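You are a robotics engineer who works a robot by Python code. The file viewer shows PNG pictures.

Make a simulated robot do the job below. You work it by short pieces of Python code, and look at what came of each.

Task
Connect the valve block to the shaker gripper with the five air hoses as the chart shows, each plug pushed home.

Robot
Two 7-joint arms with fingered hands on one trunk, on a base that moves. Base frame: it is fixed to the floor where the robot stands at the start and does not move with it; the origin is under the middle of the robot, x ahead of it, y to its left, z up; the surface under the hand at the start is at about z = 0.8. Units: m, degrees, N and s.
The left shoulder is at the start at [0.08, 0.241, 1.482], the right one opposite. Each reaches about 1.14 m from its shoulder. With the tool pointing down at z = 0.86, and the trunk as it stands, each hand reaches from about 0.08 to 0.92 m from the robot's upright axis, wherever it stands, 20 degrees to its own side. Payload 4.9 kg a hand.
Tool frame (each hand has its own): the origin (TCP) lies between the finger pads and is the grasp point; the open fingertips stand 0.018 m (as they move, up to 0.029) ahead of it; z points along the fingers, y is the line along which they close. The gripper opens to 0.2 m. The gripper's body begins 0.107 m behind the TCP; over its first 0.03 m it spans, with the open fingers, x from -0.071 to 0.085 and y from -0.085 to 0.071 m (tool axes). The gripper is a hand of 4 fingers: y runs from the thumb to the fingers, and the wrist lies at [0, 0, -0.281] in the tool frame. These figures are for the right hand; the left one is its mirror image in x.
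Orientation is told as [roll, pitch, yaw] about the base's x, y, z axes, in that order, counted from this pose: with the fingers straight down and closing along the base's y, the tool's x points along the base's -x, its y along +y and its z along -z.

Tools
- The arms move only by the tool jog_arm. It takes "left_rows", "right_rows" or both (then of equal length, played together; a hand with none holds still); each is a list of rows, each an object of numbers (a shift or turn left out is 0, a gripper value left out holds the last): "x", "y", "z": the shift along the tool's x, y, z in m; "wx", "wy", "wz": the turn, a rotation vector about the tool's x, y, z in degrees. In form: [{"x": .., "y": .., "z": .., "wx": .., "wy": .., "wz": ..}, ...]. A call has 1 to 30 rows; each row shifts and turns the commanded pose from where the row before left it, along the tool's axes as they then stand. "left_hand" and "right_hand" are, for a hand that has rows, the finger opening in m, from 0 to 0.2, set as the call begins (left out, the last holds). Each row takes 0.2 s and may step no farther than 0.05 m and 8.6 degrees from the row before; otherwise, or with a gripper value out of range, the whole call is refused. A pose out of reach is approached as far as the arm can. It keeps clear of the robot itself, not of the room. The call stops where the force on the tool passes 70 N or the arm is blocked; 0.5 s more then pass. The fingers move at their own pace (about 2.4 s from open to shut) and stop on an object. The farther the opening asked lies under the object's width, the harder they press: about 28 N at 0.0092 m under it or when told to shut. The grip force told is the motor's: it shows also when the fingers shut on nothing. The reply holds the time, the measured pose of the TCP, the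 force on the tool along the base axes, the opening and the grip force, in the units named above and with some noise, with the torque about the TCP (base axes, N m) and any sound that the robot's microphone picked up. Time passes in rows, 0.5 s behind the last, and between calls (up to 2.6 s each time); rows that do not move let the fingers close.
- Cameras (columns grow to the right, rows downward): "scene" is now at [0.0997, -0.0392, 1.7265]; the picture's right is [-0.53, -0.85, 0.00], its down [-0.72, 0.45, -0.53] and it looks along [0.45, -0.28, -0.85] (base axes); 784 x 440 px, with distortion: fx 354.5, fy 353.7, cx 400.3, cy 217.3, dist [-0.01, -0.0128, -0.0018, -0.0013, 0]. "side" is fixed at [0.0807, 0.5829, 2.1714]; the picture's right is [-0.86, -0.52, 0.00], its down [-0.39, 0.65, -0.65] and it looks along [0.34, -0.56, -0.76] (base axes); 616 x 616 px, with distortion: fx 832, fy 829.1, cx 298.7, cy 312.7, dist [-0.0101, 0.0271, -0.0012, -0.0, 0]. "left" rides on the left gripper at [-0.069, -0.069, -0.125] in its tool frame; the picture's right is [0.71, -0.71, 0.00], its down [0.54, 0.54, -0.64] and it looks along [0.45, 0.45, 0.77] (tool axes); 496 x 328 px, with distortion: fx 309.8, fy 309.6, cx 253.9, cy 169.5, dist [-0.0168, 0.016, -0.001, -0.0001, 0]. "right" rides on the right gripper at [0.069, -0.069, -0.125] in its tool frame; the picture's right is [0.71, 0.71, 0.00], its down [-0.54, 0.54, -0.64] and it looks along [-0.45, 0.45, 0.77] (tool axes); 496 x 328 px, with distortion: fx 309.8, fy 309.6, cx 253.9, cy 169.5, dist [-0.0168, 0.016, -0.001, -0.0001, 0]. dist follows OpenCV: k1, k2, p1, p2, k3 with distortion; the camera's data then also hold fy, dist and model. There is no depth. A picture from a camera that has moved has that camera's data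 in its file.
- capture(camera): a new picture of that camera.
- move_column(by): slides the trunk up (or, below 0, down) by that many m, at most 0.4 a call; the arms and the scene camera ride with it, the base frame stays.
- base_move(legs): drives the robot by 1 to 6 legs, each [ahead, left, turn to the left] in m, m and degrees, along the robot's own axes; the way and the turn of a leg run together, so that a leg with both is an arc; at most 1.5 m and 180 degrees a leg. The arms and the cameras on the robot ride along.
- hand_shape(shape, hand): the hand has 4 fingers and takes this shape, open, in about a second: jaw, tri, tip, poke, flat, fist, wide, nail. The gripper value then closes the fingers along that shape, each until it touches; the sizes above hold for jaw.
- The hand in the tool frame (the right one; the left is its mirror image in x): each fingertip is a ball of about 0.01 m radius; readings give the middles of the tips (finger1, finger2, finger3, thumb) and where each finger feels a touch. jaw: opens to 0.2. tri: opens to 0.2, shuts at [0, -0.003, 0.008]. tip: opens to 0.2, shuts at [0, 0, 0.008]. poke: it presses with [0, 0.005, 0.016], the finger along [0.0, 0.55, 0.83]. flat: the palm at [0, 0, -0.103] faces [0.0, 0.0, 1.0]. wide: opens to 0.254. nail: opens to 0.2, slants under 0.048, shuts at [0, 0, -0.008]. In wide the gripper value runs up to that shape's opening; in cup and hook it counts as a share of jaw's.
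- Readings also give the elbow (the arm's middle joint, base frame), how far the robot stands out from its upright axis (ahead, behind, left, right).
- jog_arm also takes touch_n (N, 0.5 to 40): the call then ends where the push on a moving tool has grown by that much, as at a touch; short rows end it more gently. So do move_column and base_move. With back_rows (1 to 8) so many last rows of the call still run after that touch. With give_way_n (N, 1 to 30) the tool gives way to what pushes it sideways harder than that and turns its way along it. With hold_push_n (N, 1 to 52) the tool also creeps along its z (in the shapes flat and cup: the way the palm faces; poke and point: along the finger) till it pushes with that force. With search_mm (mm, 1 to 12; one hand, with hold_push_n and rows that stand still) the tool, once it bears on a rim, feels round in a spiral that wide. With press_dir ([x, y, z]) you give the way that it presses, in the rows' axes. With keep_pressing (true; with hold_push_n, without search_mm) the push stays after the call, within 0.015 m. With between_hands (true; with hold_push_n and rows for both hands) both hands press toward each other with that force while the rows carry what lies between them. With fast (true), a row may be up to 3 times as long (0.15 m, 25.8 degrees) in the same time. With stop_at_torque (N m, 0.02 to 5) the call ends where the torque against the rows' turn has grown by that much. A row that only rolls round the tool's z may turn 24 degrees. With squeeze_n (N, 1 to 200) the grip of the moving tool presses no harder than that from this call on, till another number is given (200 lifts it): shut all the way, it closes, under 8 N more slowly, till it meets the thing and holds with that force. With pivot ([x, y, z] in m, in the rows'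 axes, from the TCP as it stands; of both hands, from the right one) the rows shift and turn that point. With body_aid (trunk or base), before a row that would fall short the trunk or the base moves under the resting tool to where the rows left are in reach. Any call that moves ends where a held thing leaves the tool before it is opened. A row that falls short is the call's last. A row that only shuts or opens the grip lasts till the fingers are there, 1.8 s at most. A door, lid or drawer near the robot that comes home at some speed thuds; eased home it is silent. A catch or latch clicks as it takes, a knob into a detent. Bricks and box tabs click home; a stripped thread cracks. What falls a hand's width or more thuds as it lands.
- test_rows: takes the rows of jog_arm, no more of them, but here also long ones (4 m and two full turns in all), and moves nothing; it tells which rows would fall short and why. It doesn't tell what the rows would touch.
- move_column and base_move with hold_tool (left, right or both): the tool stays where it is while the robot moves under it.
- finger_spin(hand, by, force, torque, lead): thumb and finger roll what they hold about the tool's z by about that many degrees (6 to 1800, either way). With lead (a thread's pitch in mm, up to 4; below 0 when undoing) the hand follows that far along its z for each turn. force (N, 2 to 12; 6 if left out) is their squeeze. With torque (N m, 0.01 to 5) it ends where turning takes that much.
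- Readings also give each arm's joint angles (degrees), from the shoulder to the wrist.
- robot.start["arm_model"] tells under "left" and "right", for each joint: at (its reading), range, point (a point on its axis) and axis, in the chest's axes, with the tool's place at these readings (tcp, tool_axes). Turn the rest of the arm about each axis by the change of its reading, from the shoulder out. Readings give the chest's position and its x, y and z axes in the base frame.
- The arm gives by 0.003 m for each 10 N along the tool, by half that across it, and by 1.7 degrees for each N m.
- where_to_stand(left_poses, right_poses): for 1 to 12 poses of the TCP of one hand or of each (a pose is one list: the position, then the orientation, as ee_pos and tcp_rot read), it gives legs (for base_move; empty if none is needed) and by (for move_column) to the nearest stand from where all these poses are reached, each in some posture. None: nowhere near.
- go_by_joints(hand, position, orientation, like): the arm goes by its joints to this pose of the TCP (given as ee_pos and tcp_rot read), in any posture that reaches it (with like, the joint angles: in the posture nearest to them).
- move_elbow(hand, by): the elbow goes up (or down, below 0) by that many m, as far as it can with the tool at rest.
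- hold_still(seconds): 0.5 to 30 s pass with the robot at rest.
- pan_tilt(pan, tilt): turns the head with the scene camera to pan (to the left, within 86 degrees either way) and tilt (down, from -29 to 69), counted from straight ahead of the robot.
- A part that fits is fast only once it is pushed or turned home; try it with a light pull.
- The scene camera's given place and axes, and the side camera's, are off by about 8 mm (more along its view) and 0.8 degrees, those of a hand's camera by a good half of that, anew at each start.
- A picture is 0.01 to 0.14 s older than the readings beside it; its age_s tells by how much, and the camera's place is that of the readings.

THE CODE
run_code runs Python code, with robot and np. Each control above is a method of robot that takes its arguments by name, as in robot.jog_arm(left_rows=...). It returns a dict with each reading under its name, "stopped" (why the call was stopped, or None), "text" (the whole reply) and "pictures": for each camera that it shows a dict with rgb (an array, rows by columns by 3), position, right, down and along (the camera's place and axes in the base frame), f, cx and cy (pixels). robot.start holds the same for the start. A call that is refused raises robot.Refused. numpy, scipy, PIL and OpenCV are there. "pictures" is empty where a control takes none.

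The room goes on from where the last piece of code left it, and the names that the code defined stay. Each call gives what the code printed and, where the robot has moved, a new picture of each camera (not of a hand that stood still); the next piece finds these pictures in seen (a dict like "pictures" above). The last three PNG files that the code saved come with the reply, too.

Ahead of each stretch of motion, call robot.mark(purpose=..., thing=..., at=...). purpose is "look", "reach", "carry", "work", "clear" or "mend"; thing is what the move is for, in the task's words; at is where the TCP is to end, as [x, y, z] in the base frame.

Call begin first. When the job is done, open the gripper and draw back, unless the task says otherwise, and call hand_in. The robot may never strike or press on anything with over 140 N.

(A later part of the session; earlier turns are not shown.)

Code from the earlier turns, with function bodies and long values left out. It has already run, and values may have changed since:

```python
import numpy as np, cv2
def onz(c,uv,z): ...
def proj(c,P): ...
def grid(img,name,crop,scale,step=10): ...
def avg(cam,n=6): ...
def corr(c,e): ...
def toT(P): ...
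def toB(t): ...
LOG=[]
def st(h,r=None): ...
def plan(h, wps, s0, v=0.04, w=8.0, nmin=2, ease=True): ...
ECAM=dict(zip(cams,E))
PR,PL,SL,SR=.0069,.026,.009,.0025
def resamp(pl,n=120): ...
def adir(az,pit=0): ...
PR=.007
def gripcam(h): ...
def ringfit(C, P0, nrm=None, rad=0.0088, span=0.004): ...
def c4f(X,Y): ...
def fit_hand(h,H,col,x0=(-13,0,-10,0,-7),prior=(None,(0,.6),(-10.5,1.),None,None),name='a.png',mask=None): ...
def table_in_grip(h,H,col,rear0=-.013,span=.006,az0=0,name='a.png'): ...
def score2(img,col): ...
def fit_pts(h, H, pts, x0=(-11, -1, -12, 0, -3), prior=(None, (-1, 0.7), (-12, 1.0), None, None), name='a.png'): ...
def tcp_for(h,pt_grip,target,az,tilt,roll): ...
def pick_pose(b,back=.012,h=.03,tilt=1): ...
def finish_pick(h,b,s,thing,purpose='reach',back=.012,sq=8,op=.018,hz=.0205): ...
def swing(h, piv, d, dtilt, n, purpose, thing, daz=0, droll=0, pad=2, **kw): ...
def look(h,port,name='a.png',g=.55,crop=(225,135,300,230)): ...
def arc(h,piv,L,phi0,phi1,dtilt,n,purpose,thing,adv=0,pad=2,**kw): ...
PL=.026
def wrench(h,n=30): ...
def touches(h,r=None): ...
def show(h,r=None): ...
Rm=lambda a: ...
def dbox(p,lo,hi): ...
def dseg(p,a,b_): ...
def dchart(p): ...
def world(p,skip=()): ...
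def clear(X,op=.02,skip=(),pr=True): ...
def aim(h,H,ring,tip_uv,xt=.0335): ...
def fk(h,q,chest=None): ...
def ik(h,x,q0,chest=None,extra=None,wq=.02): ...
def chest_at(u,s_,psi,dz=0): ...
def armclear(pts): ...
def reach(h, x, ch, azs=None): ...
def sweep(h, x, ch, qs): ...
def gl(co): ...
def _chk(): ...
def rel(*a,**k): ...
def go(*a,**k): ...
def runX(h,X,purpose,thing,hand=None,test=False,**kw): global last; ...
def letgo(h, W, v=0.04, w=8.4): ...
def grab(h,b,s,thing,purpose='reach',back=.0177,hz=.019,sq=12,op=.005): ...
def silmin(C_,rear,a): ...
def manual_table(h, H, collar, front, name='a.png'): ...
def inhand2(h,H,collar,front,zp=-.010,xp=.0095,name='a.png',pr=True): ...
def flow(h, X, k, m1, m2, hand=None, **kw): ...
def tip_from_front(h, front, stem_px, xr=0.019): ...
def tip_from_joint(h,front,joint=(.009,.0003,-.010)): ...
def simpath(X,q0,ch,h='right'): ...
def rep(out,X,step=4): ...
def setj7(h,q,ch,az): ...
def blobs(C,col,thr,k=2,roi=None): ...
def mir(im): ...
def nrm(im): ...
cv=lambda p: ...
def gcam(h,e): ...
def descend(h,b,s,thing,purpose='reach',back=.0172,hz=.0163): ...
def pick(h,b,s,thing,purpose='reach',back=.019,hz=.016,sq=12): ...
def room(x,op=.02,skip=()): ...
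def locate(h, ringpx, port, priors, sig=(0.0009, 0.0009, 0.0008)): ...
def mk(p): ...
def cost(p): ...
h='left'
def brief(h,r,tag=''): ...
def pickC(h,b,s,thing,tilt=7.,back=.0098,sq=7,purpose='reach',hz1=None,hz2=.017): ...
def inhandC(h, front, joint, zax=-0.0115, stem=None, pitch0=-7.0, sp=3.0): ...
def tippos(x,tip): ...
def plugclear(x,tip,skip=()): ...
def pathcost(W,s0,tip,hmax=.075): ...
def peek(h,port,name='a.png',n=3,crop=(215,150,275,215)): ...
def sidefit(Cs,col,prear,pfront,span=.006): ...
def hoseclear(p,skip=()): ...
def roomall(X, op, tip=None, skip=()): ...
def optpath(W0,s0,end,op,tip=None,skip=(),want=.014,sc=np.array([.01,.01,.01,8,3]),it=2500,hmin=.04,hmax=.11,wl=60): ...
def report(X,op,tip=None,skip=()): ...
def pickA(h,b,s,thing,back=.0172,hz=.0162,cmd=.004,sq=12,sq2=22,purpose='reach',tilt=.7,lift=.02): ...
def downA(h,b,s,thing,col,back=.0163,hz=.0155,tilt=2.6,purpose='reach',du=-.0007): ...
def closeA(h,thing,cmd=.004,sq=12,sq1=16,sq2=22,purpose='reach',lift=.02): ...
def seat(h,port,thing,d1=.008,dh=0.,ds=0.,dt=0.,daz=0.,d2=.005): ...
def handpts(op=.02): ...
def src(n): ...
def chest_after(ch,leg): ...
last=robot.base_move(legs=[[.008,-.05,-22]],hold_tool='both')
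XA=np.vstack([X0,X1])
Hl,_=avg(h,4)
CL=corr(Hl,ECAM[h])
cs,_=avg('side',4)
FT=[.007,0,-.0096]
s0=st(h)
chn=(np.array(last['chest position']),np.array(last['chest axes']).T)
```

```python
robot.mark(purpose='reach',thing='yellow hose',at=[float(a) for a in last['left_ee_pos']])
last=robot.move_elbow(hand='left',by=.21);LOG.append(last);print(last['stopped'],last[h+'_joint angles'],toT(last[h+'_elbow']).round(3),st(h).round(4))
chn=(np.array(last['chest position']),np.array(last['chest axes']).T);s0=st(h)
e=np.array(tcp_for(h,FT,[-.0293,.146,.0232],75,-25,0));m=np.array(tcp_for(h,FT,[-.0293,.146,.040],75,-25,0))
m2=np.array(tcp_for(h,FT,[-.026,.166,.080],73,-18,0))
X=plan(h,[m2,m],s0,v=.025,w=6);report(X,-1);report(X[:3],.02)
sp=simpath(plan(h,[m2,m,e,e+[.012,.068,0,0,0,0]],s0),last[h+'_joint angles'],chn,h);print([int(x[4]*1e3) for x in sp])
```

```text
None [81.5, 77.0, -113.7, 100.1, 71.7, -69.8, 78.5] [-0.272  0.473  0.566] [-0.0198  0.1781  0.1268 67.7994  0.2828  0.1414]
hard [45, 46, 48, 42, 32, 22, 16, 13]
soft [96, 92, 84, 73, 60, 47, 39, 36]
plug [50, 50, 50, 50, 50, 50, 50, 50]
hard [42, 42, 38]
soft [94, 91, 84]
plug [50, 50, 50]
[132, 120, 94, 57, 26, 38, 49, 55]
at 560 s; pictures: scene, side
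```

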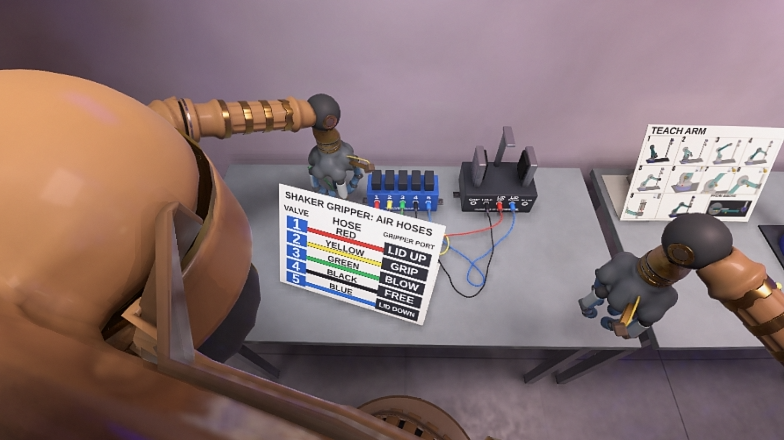

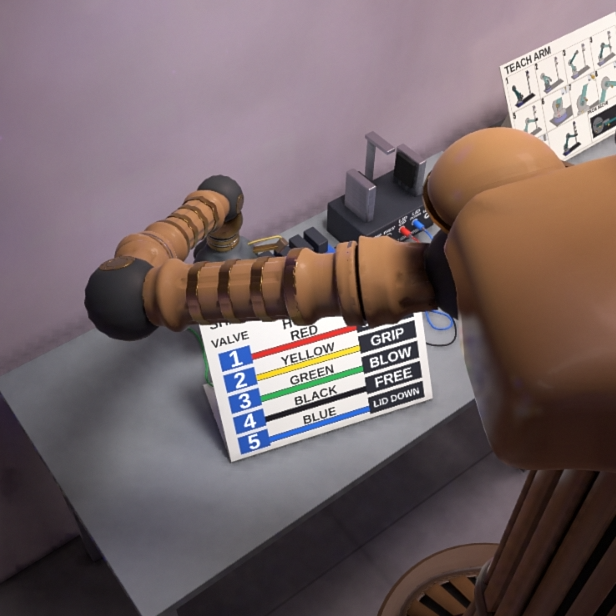

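```python
r=runX(h,X,'reach','yellow hose',hand=0.,squeeze_n=12)
Hl,_=avg(h,4);CL=corr(Hl,ECAM[h]);grid(Hl['rgb'],'a.png',(0,0,496,328),3,step=50);grid(Hl['rgb'],'b.png',(205,70,285,220),6,step=10)
print([proj(CL,toB(p))[0].round(1).tolist() for p in ([-.033,.131,.019],[-.027,.1537,.0085],[-.0293,.146,.012])])
```

```text
left T [ -0.03     0.1444   0.0537  75.2517 -25.0514   0.3312] F(T) [ 0.7 -0.1  0.3]  M [ 0.01 -0.03  0.02] open 0.0 grip 12.2
  j [87.0, 63.0, -109.5, 84.5, 89.3, -62.5, 57.6] elbow [-0.327  0.467  0.464] stopped None t 561.6 
  tips [[-6.6, -7.9, -8.9], [7.8, -6.9, -8.1], [8.6, 7.0, -11.0], [-5.2, 6.0, -9.4]]
  touch [None, None, None, None]
[[243.5, 127.8], [244.2, 160.9], [244.4, 150.1]]
at 562 s; pictures: scene, left, side, a.png, b.png
```

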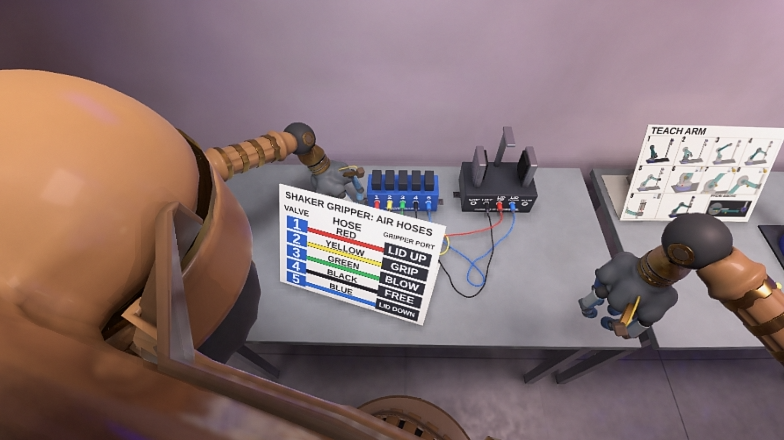

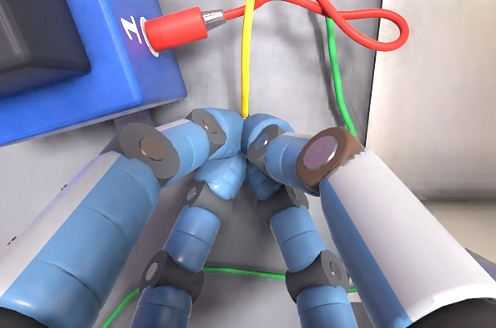

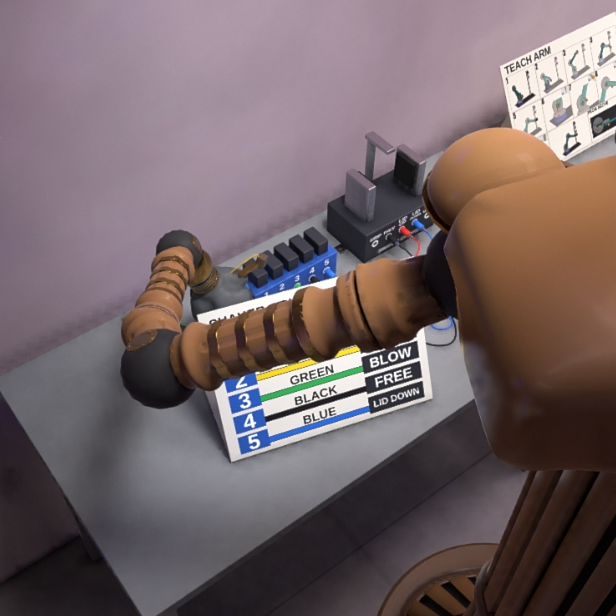

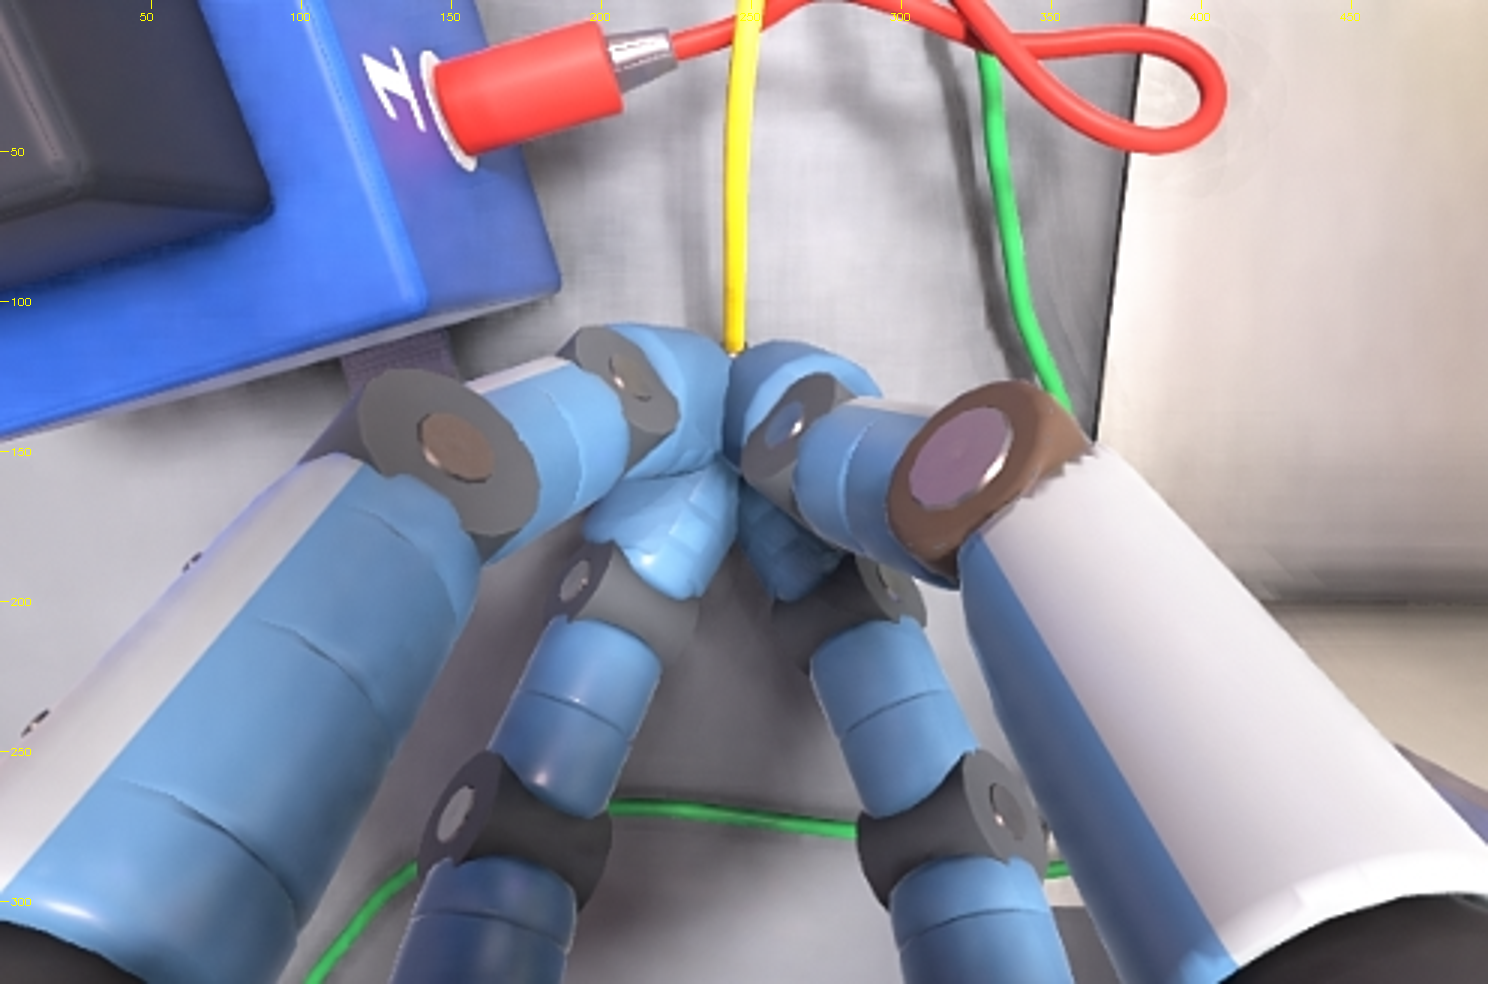

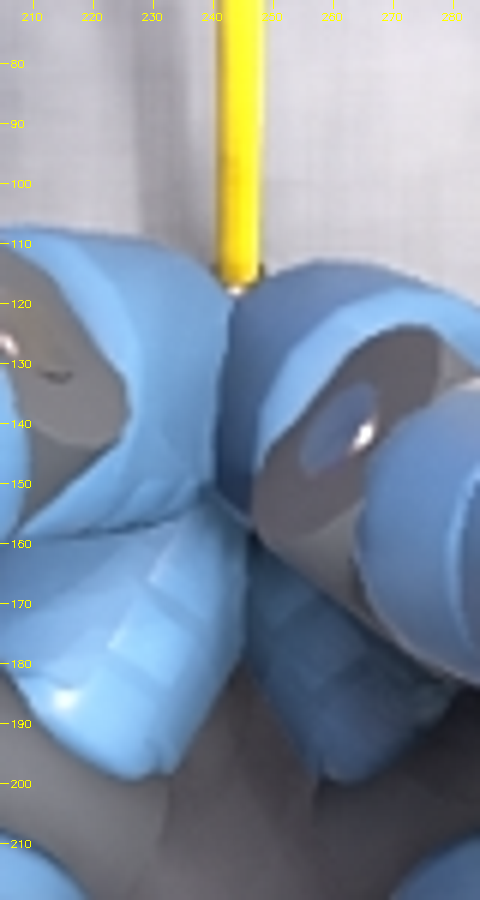

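```python
s1=st(h);d=e-m;print(d.round(4))
dr=np.array([.012,.067,0])
steps=[[0,0,-.007],[0,0,-.006],[0,0,-.003],[dr[0]*.03,dr[1]*.03,-.001]]+[list(dr*k) for k in (.1,.17,.2,.2,.18,.12)]
r=rel(h,steps,'carry','yellow hose',quiet=True);brief(h,r,'drag')
Hl,_=avg(h,4);CL=corr(Hl,ECAM[h]);grid(Hl['rgb'],'a.png',(0,0,496,328),3,step=50)
```

```text
[ 0.      0.     -0.0168  0.      0.      0.    ]
drag 563.9 u-19.5 s210.1 h35.0 az75 ti-25 F [ 0.4 -0.1  0.7] op 0.0 g 11.5 [[-7, -8, -9], [8, -7, -8], [9, 7, -9], [-5, 6, -9]] [None, None, None, None]
at 564 s; pictures: scene, left, side, a.png
```

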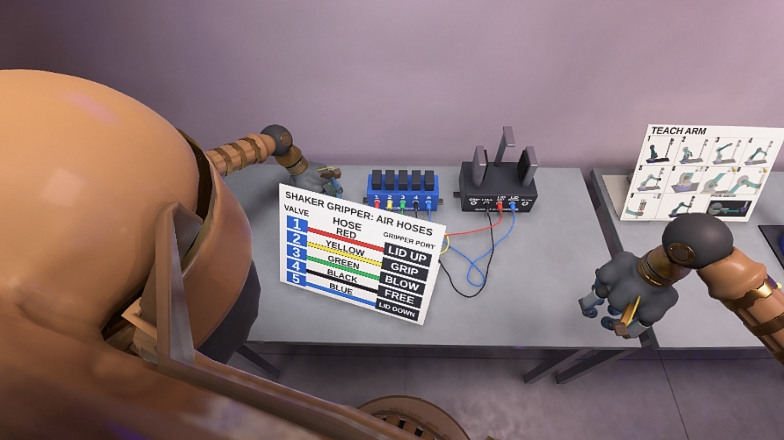

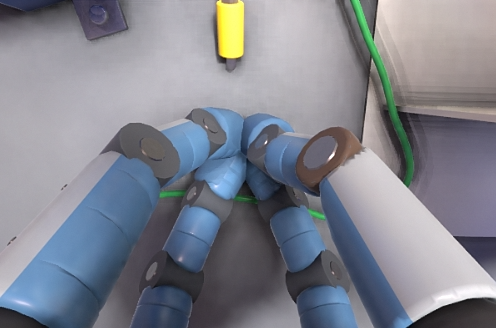

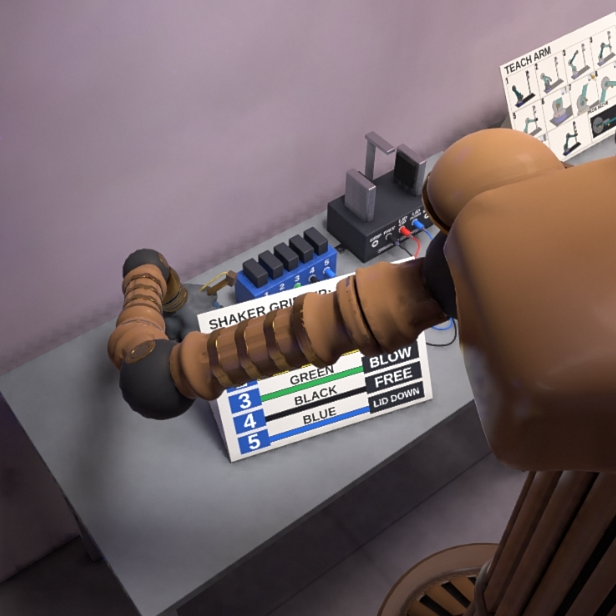

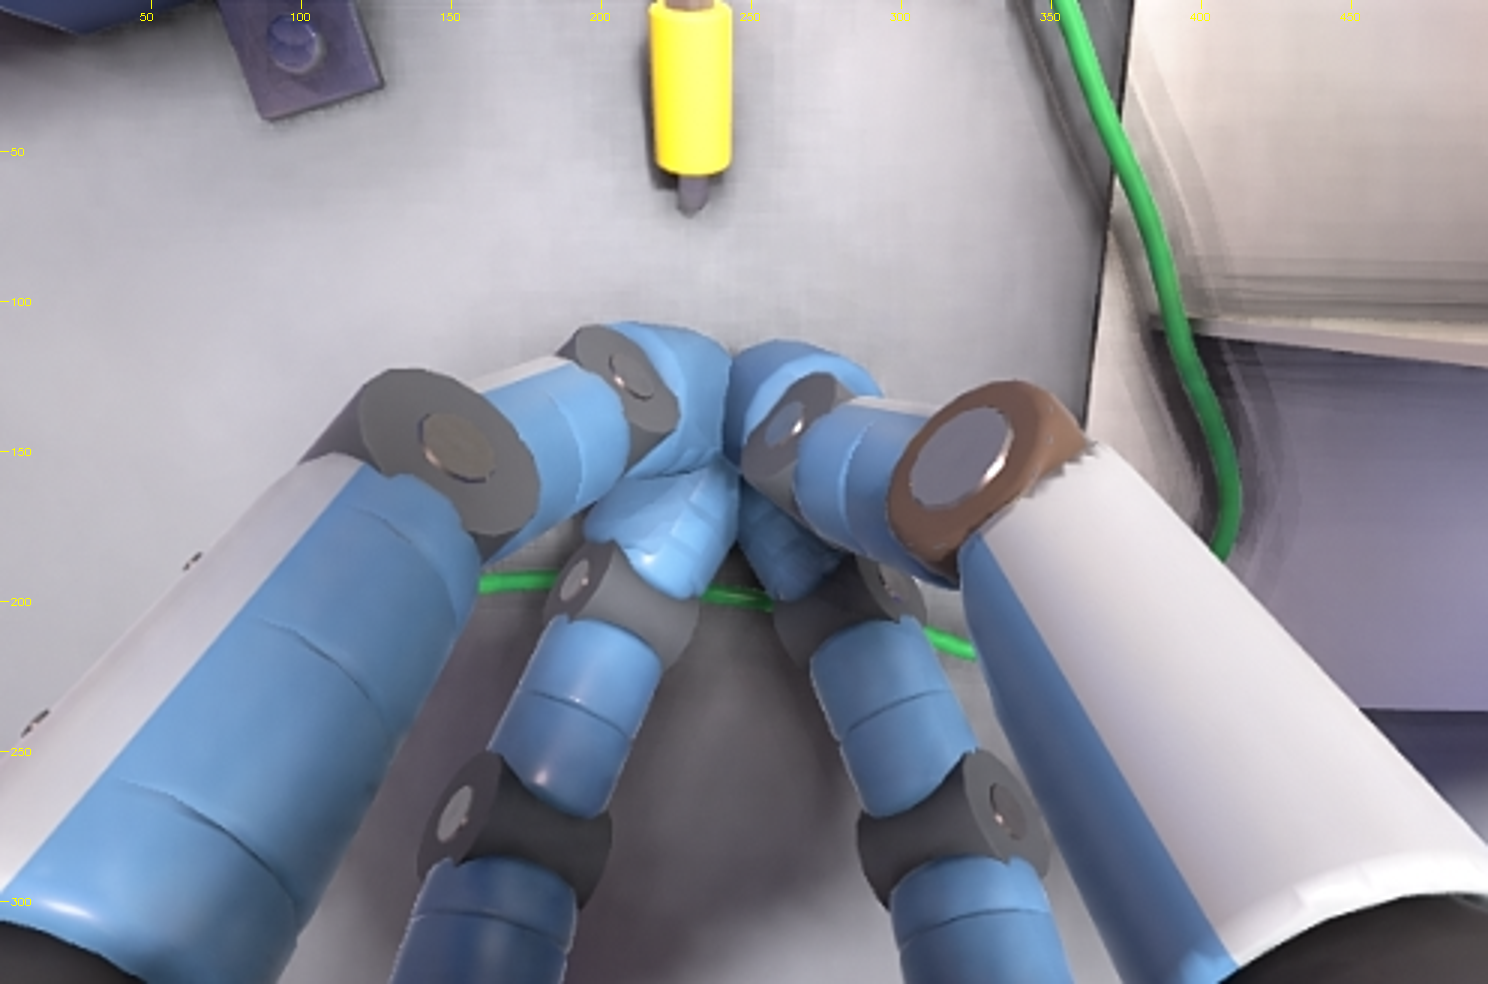

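```python
grid(Hl['rgb'],'a.png',(195,0,265,80),12,step=10)
for z in (.009,.014,.019): print(z,[toT(onz(CL,p,.8+z))[:2].round(4).tolist() for p in [(229.7,2),(230.8,56),(230,71)]])
fr=toT(onz(CL,(230.8,56),.809))
chn=(np.array(last['chest position']),np.array(last['chest axes']).T)
for az in (75,65,85):
  for tilt in (0,-6,-10):
    for roll in (0,-5):
        g=fr-adir(75)*.005
        x=np.array(tcp_for(h,[-.0135,0,-.008],[g[0],g[1],.0125+.036*np.sin(np.radians(-tilt))+.017*np.sin(np.radians(-roll))],az,tilt,roll))
        o=clear(x,.029,pr=False);print(az,tilt,roll,x[:3].round(4),{k:(round(o[k][0]*1e3,1),o[k][1]) for k in ('valve','table','v1')})
```

```text
0.009 [[-0.0331, 0.1291], [-0.0262, 0.1554], [-0.0235, 0.1629]]
0.014 [[-0.0331, 0.1304], [-0.0263, 0.1559], [-0.0238, 0.1632]]
0.019 [[-0.033, 0.1316], [-0.0265, 0.1564], [-0.024, 0.1635]]
75 0 0 [-0.024   0.1636  0.0205] {'valve': (np.float64(-3.5), 'RRmiddle'), 'table': (np.float64(3.5), 'FLdistal'), 'v1': (np.float64(23.9), 'RRmiddle')}
75 0 -5 [-0.0246  0.1638  0.022 ] {'valve': (np.float64(-2.2), 'RRmiddle'), 'table': (np.float64(3.5), 'FLdistal'), 'v1': (np.float64(25.8), 'RRmiddle')}
75 -6 0 [-0.0238  0.1643  0.0228] {'valve': (np.float64(2.1), 'RRmiddle'), 'table': (np.float64(4.3), 'FLdistal'), 'v1': (np.float64(31.3), 'RRmiddle')}
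75 -6 -5 [-0.0244  0.1645  0.0243] {'valve': (np.float64(3.7), 'RRmiddle'), 'table': (np.float64(4.3), 'FLdistal'), 'v1': (np.float64(33.2), 'RRmiddle')}
75 -10 0 [-0.0237  0.1647  0.0243] {'valve': (np.float64(6.0), 'RRmiddle'), 'table': (np.float64(4.8), 'FLdistal'), 'v1': (np.float64(35.6), 'RRmiddle')}
75 -10 -5 [-0.0243  0.1649  0.0257] {'valve': (np.float64(7.8), 'RRmiddle'), 'table': (np.float64(4.8), 'FLdistal'), 'v1': (np.float64(37.5), 'RRmiddle')}
65 0 0 [-0.0218  0.1628  0.0205] {'valve': (np.float64(-9.0), 'RRmiddle'), 'table': (np.float64(3.5), 'FLdistal'), 'v1': (np.float64(17.0), 'RRmiddle')}
65 0 -5 [-0.0224  0.1631  0.022 ] {'valve': (np.float64(-6.3), 'RRmiddle'), 'table': (np.float64(3.5), 'FLdistal'), 'v1': (np.float64(20.7), 'RRmiddle')}
65 -6 0 [-0.0214  0.1635  0.0228] {'valve': (np.float64(-3.8), 'RRmiddle'), 'table': (np.float64(4.3), 'FLdistal'), 'v1': (np.float64(24.9), 'RRmiddle')}
65 -6 -5 [-0.0221  0.1638  0.0243] {'valve': (np.float64(-1.4), 'RRmiddle'), 'table': (np.float64(4.3), 'FLdistal'), 'v1': (np.float64(28.0), 'RRmiddle')}
65 -10 0 [-0.0213  0.1639  0.0243] {'valve': (np.float64(-0.1), 'RRmiddle'), 'table': (np.float64(4.8), 'FLdistal'), 'v1': (np.float64(29.2), 'RRmiddle')}
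65 -10 -5 [-0.0219  0.1641  0.0257] {'valve': (np.float64(2.5), 'RRmiddle'), 'table': (np.float64(4.8), 'FLdistal'), 'v1': (np.float64(32.5), 'RRmiddle')}
85 0 0 [-0.0263  0.164   0.0205] {'valve': (np.float64(3.2), 'RRmiddle'), 'table': (np.float64(3.5), 'FLdistal'), 'v1': (np.float64(32.2), 'RRmiddle')}
85 0 -5 [-0.027   0.1641  0.022 ] {'valve': (np.float64(3.6), 'RRmiddle'), 'table': (np.float64(3.5), 'FLdistal'), 'v1': (np.float64(32.6), 'RRmiddle')}
85 -6 0 [-0.0262  0.1648  0.0228] {'valve': (np.float64(9.0), 'RRmiddle'), 'table': (np.float64(4.3), 'FLdistal'), 'v1': (np.float64(38.6), 'RRmiddle')}
85 -6 -5 [-0.0269  0.1648  0.0243] {'valve': (np.float64(9.8), 'RRmiddle'), 'table': (np.float64(4.3), 'FLdistal'), 'v1': (np.float64(39.3), 'RRmiddle')}
85 -10 0 [-0.0262  0.1652  0.0243] {'valve': (np.float64(13.0), 'RRmiddle'), 'table': (np.float64(4.8), 'FLdistal'), 'v1': (np.float64(42.5), 'RRmiddle')}
85 -10 -5 [-0.0269  0.1652  0.0257] {'valve': (np.float64(14.0), 'RRmiddle'), 'table': (np.float64(4.8), 'FLdistal'), 'v1': (np.float64(43.3), 'RRmiddle')}
at 564 s; pictures: a.png
```

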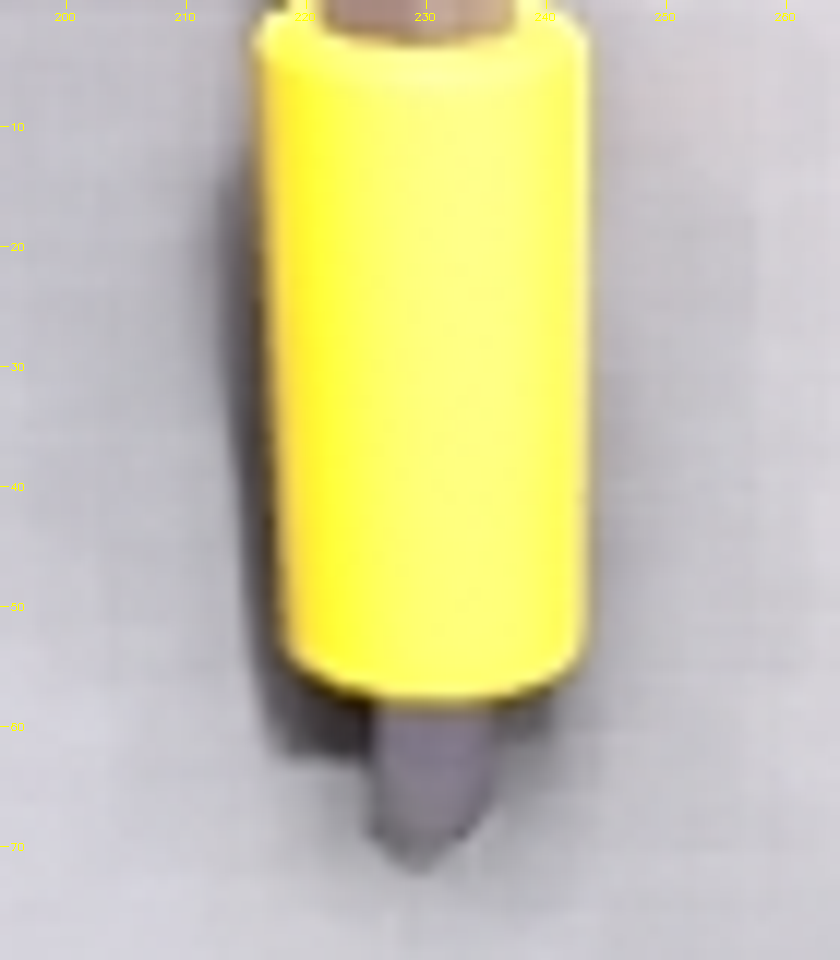

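```python
fr=toT(onz(CL,(230.8,53.5),.809));g=fr-adir(75)*.006;print(fr,g)
e=np.array(tcp_for(h,[-.0135,0,-.008],[g[0],g[1],.0170],85,-8,0));print(e.round(4))
s0=st(h)
X=plan(h,[(-.0235,.185,.046,81,-14,0),e+[0,.001,.014,0,0,0],e],s0,v=.014,w=5);report(X,.031);print(len(X));clear(X,.031)
sp=simpath(X,last[h+'_joint angles'],chn,h);print([int(x[4]*1e3) for x in sp])
r=runX(h,X,'mend','yellow hose',hand=.031)
Hl,_=avg(h,4);CL=corr(Hl,ECAM[h]);grid(Hl['rgb'],'a.png',(165,40,325,200),6,step=10)
```

```text
[-0.0265  0.1541  0.009 ] [-0.0281  0.1483  0.009 ]
[-0.0268  0.1628  0.023  85.     -8.      0.    ]
hard [48, 51, 42, 29, 15, 9, 8, 8]
soft [61, 57, 49, 41, 31, 23, 18, 16]
plug [50, 50, 50, 50, 50, 50, 50, 50]
8
{'valve': (np.float64(8.4), 'RRmiddle', 7), 'table': (np.float64(3.9), 'FLdistal', 7), 'v1': (np.float64(37.9), 'RRmiddle', 7)}
[53, 49, 47, 50, 50, 45, 39, 36]
left T [-0.0257  0.1624  0.0235 84.9045 -8.1247 -0.0919] F(T) [-0.  -0.2  1.3]  M [-0.04 -0.01 -0.04] open 0.0295 grip 0.0
  j [82.9, 66.6, -116.1, 89.5, 71.1, -60.3, 85.6] elbow [-0.3    0.455  0.49 ] stopped None t 565.7 
  tips [[-17.5, -18.3, -7.9], [17.5, -17.0, -8.0], [16.8, 18.0, -8.0], [-17.6, 18.2, -7.4]]
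  touch [None, None, None, None]
at 566 s; pictures: scene, left, side, a.png
```

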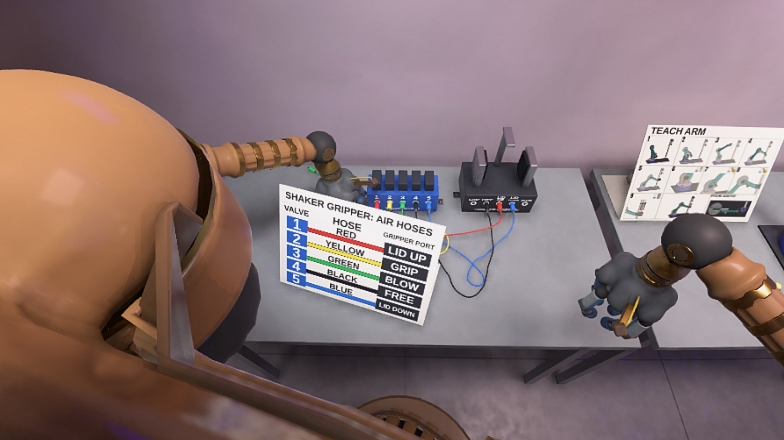

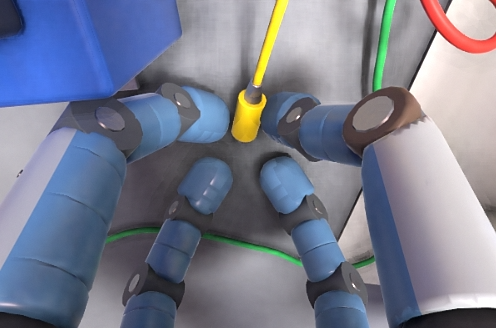

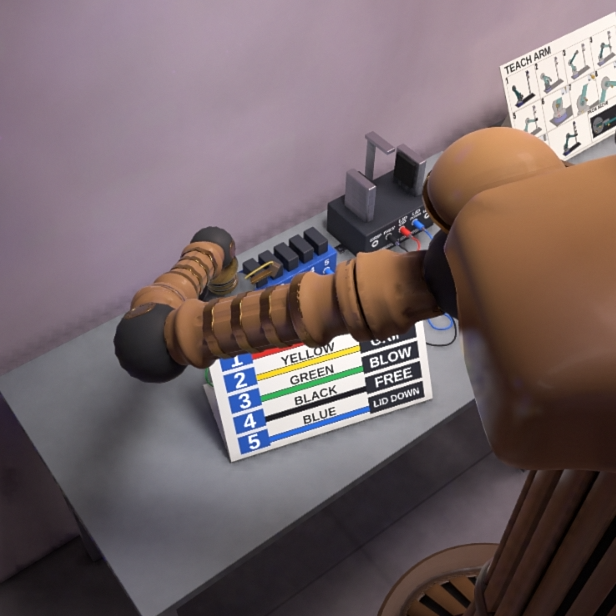

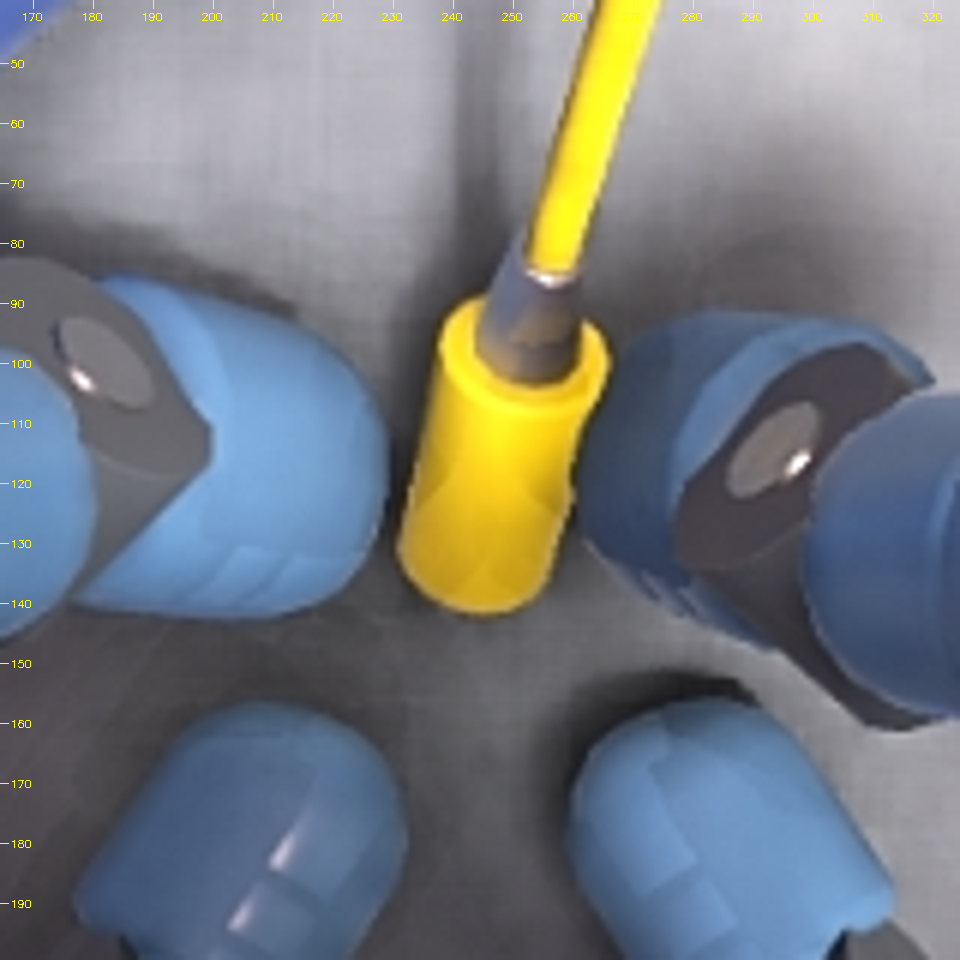

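```python
r=rel(h,[[0,0,0]]*2,'mend','yellow hose',hand=.015,squeeze_n=7,quiet=True);brief(h,r,'pinch')
if r[h+'_gripper_force']>3 and r[h+'_opening']>.014:
    s0=st(h);X=plan(h,[(s0[0]+.001,s0[1]+.015,.027,84,-6,0),(-.020,.205,.028,79,2,0),(-.014,.234,.0245,75,6,0)],s0,v=.014,w=4)
    r=runX(h,X,'mend','yellow hose',hand=.008)
Hl,_=avg(h,4);CL=corr(Hl,ECAM[h]);grid(Hl['rgb'],'a.png',(165,40,325,200),6,step=10)
```

```text
pinch 567.0 u-25.6 s162.5 h24.0 az85 ti-8 F [ 0.2 -0.3  0. ] op 0.0184 g 2.9 [[-10, -14, -6], [8, -9, -5], [8, 10, -5], [-11, 12, -7]] [[-12, -7, -14], None, None, [-14, 4, -10]]
at 567 s; pictures: scene, left, side, a.png
```

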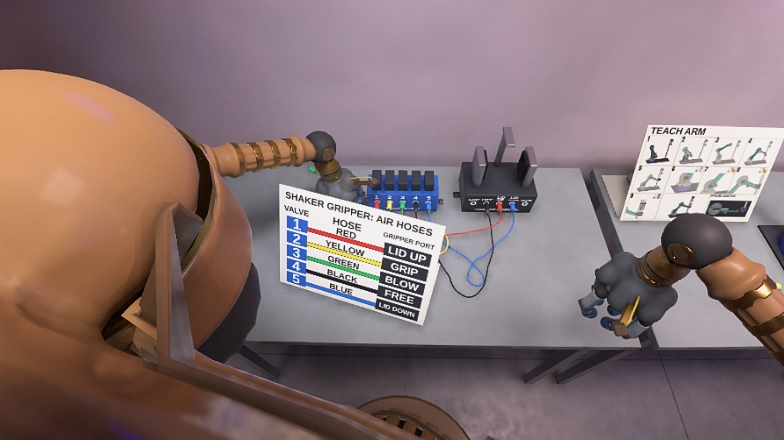

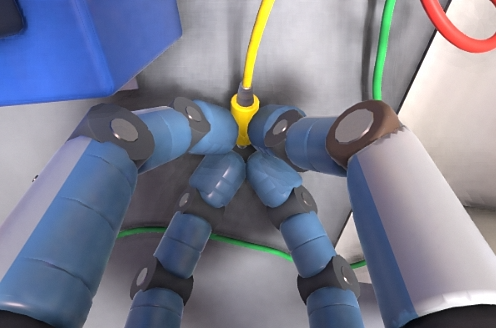

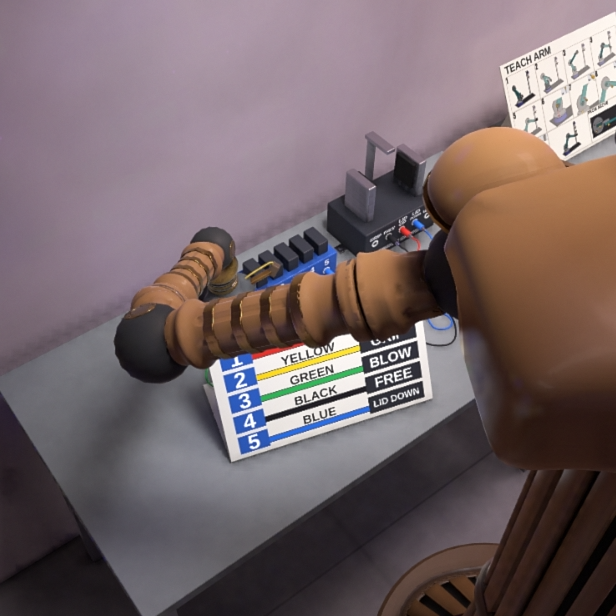

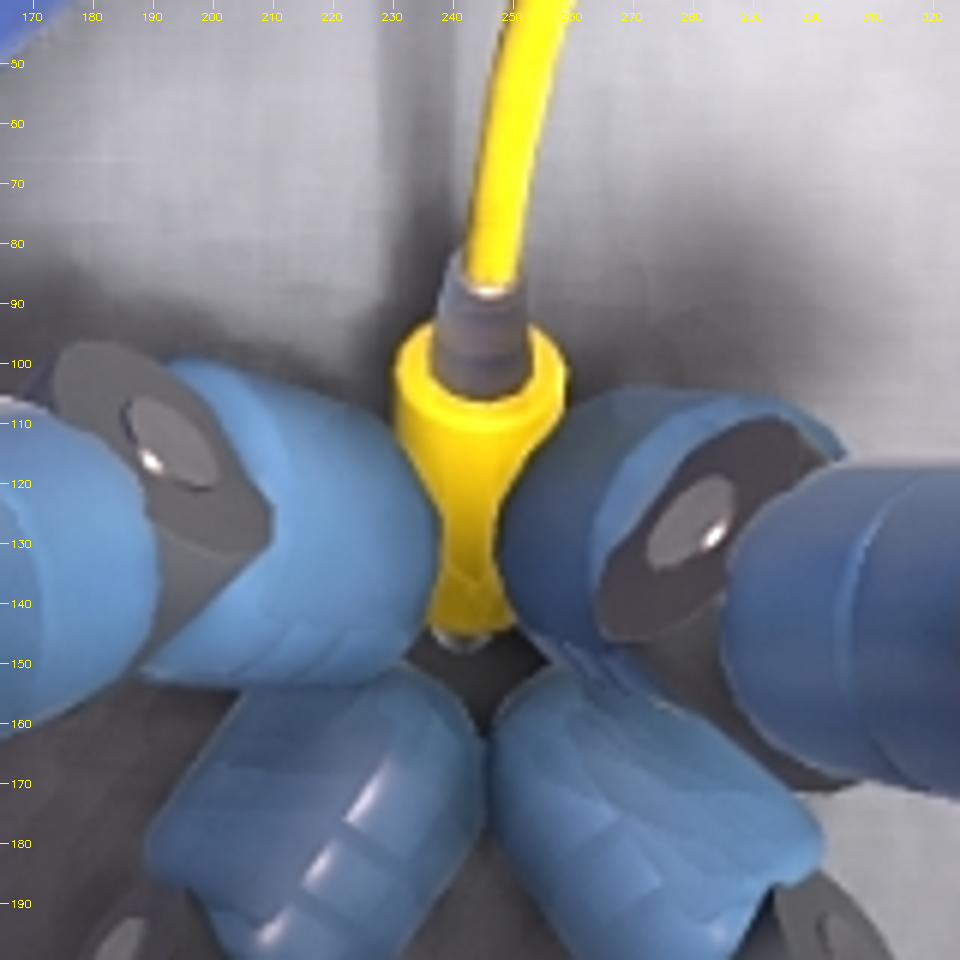

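```python
r=rel(h,[[0,-.0005,-.002],[0,-.0005,-.0015]],'mend','yellow hose',hand=.008,squeeze_n=8,quiet=True);brief(h,r,'pinch')
if r[h+'_gripper_force']>3 and r[h+'_opening']>.012:
    s0=st(h);X=plan(h,[(s0[0]+.001,s0[1]+.015,s0[2]+.0005,84,-6,0),(-.020,.203,s0[2]+.002,79,1,0),(-.014,.232,s0[2]+.002,75,5,0)],s0,v=.014,w=4)
    r=runX(h,X,'mend','yellow hose')
Hl,_=avg(h,4);CL=corr(Hl,ECAM[h]);grid(Hl['rgb'],'a.png',(165,40,325,200),6,step=10)
```

```text
pinch 568.0 u-25.9 s161.7 h21.3 az85 ti-8 F [-1.4 -0.8  4.4] op 0.0176 g 6.8 [[-10, -13, -6], [8, -9, -4], [7, 9, -5], [-11, 11, -6]] [[-11, -7, -12], None, None, [-11, 5, -12]]  
left T [-0.0123  0.2313  0.0227 75.1867  5.0188  0.0757] F(T) [-0.1 -0.6  3.6]  M [-0.03 -0.   -0.02] open 0.0176 grip 4.7
  j [80.4, 71.6, -120.6, 89.1, 64.8, -63.7, 82.6] elbow [-0.283  0.455  0.521] stopped None t 570.5 
  tips [[-10.1, -12.5, -6.4], [7.8, -9.5, -5.1], [8.0, 9.4, -5.0], [-10.5, 11.2, -6.4]]
  touch [[-9.8, -7.1, -13.3], None, None, [-11.8, 4.7, -11.2]]
at 571 s; pictures: scene, left, side, a.png
```

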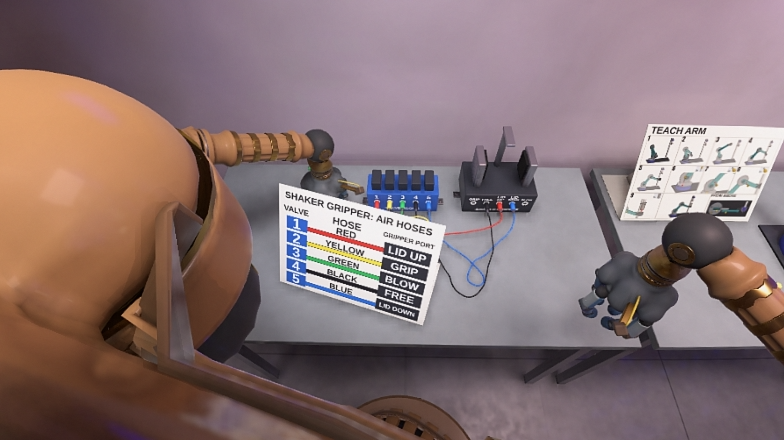

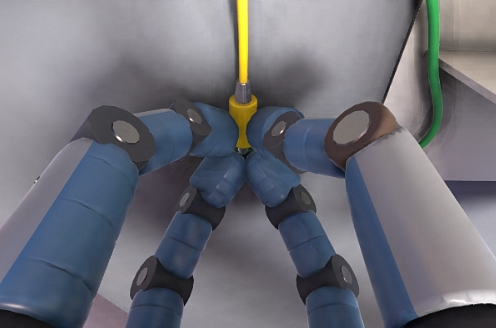

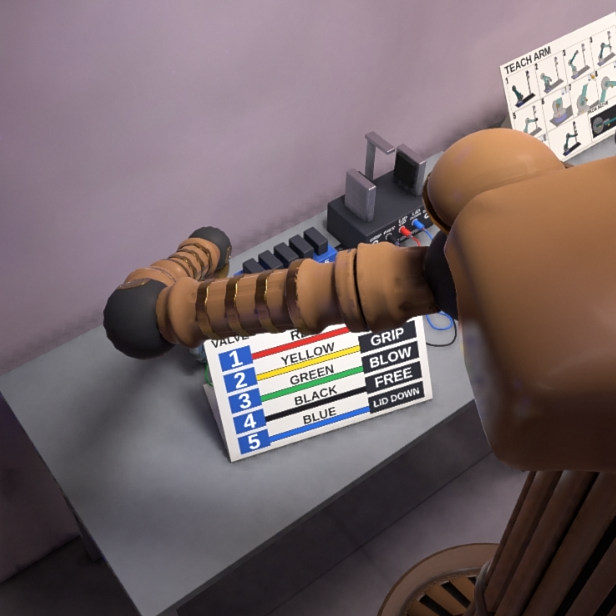

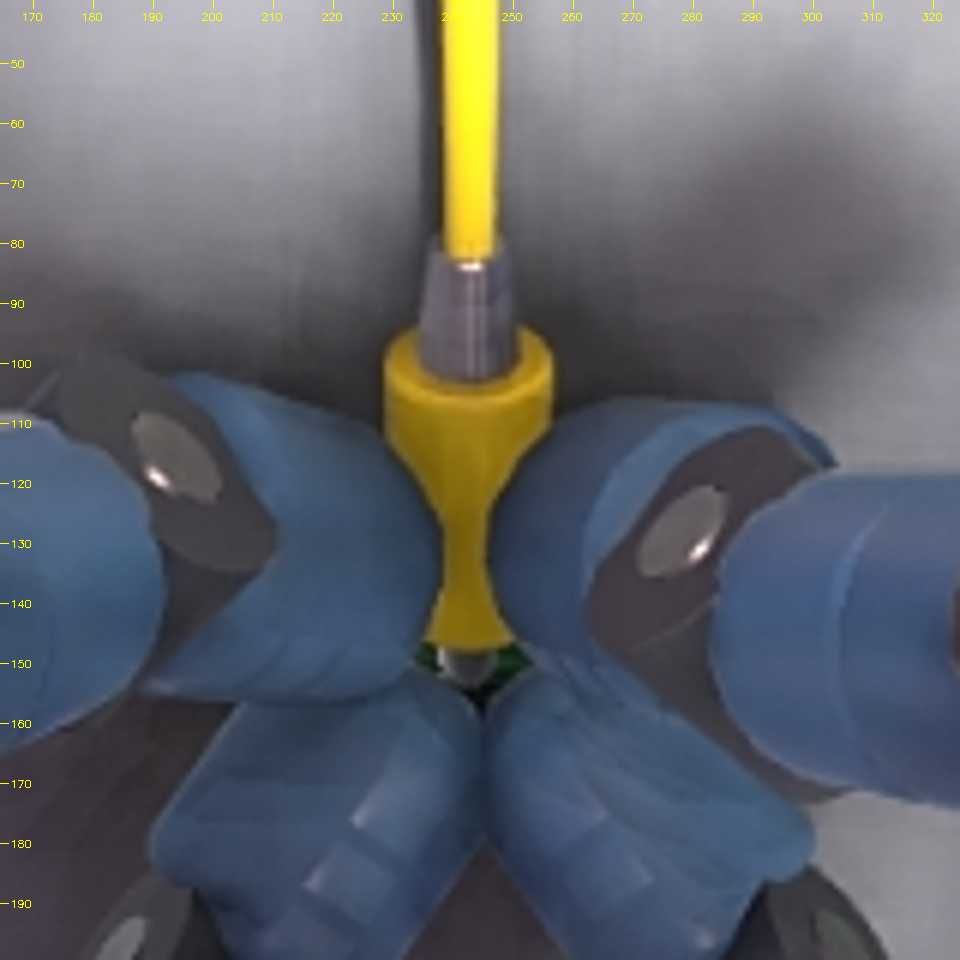

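```python
rr=toT(onz(CL,(242.8,100),.8105));print(rr)
t=rr-adir(75)*.016;s0=st(h)
X=np.vstack([s0+[0,0,.001,0,0,0],s0+[0,0,.006,0,0,0],plan(h,[(s0[0]-.002,s0[1]-.008,.040,75,3,0),(t[0],t[1],.037,75,0,0)],s0+[0,0,.006,0,0,0],v=.014,w=4)]);report(X,.027)
r=runX(h,X,'reach','yellow hose',hand=.0265)
Hl,_=avg(h,4);b,c,s=table_in_grip(h,Hl,'yellow',rear0=.016,span=.008)
```

```text
[-0.0216  0.2025  0.0105]
hard [40, 42, 43, 46, 41, 31, 24, 20]
soft [65, 67, 69, 66, 55, 45, 39, 35]
plug [50, 50, 50, 50, 50, 50, 50, 50]
left T [-0.0279  0.1884  0.0369 75.1993  0.3536  0.0707] F(T) [ 0.1 -0.4 -0.6]  M [ 0.02 -0.02 -0.01] open 0.0265 grip 0.0
  j [80.7, 70.9, -118.9, 92.5, 66.8, -63.9, 83.5] elbow [-0.28   0.455  0.514] stopped None t 572.5 
  tips [[-15.4, -16.5, -8.4], [15.2, -15.9, -8.0], [16.1, 16.9, -8.5], [-15.6, 16.3, -8.0]]
  touch [None, None, None, None]
plug rear u,s,az [-20.35 205.19  75.04] score 0.131
tool [-0.0283  0.1886  0.0355 75.3273  0.1968  0.1826] centre in grip frame [ 31.   -3.7 -26.6] yaw -0.3
at 573 s; pictures: scene, left, side, a.png
```

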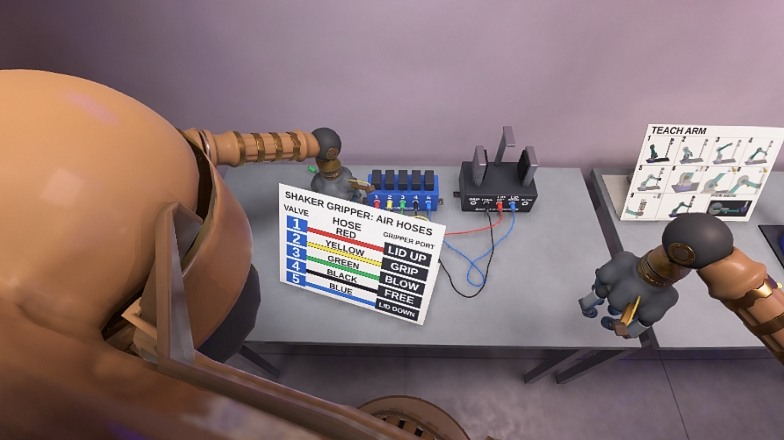

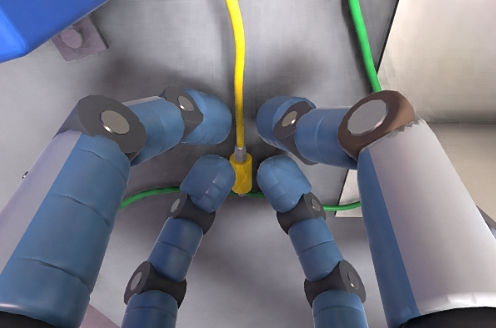

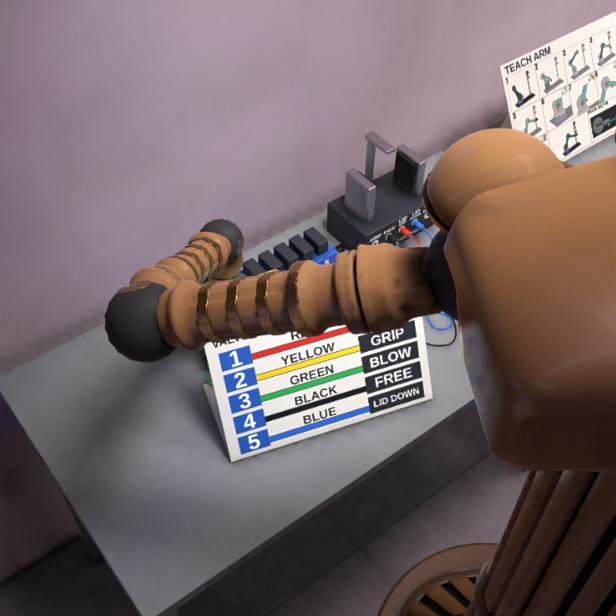

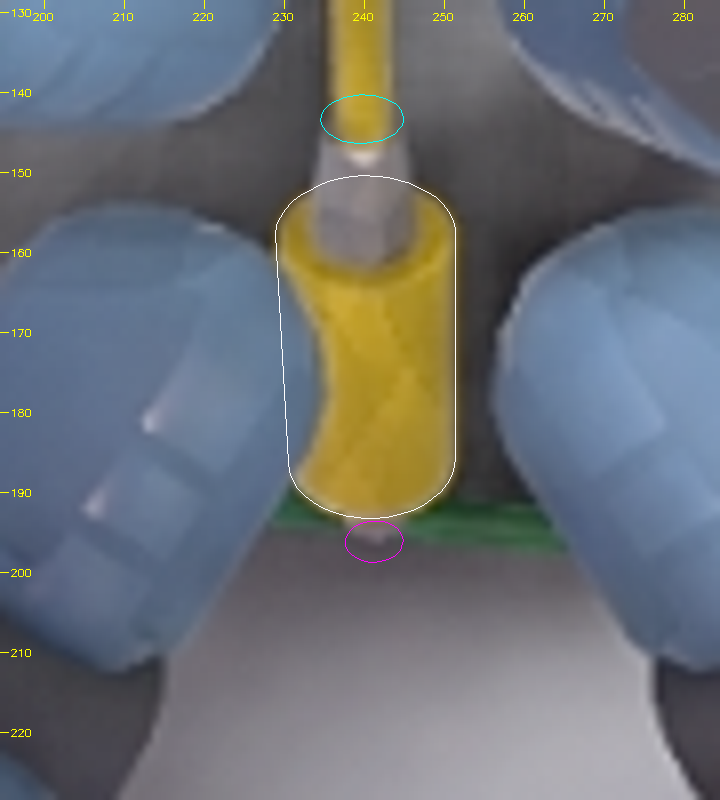

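```python
r,b2,s2=downA(h,b,s,'yellow hose','yellow',back=.0165)
```

```text
down 573.6 u-23.2 s189.8 h19.9 az75 ti2 F [-0.1 -0.8  8. ] op 0.0281 g 0.0 [[-15, -15, -8], [16, -16, -8], [16, 17, -8], [-16, 15, -7]] [[-17, -11, -20], None, None, [-21, 12, -19]]  
plug rear u,s,az [-19.38 204.39  76.93] score 0.133
tool [-0.0243  0.1882  0.0197 74.8399  2.0262 -0.3279] centre in grip frame [ 29.5   0.  -11.8] yaw 2.1
rear ahead 16.9 left -0.5
at 574 s; pictures: scene, left, side, a.png
```

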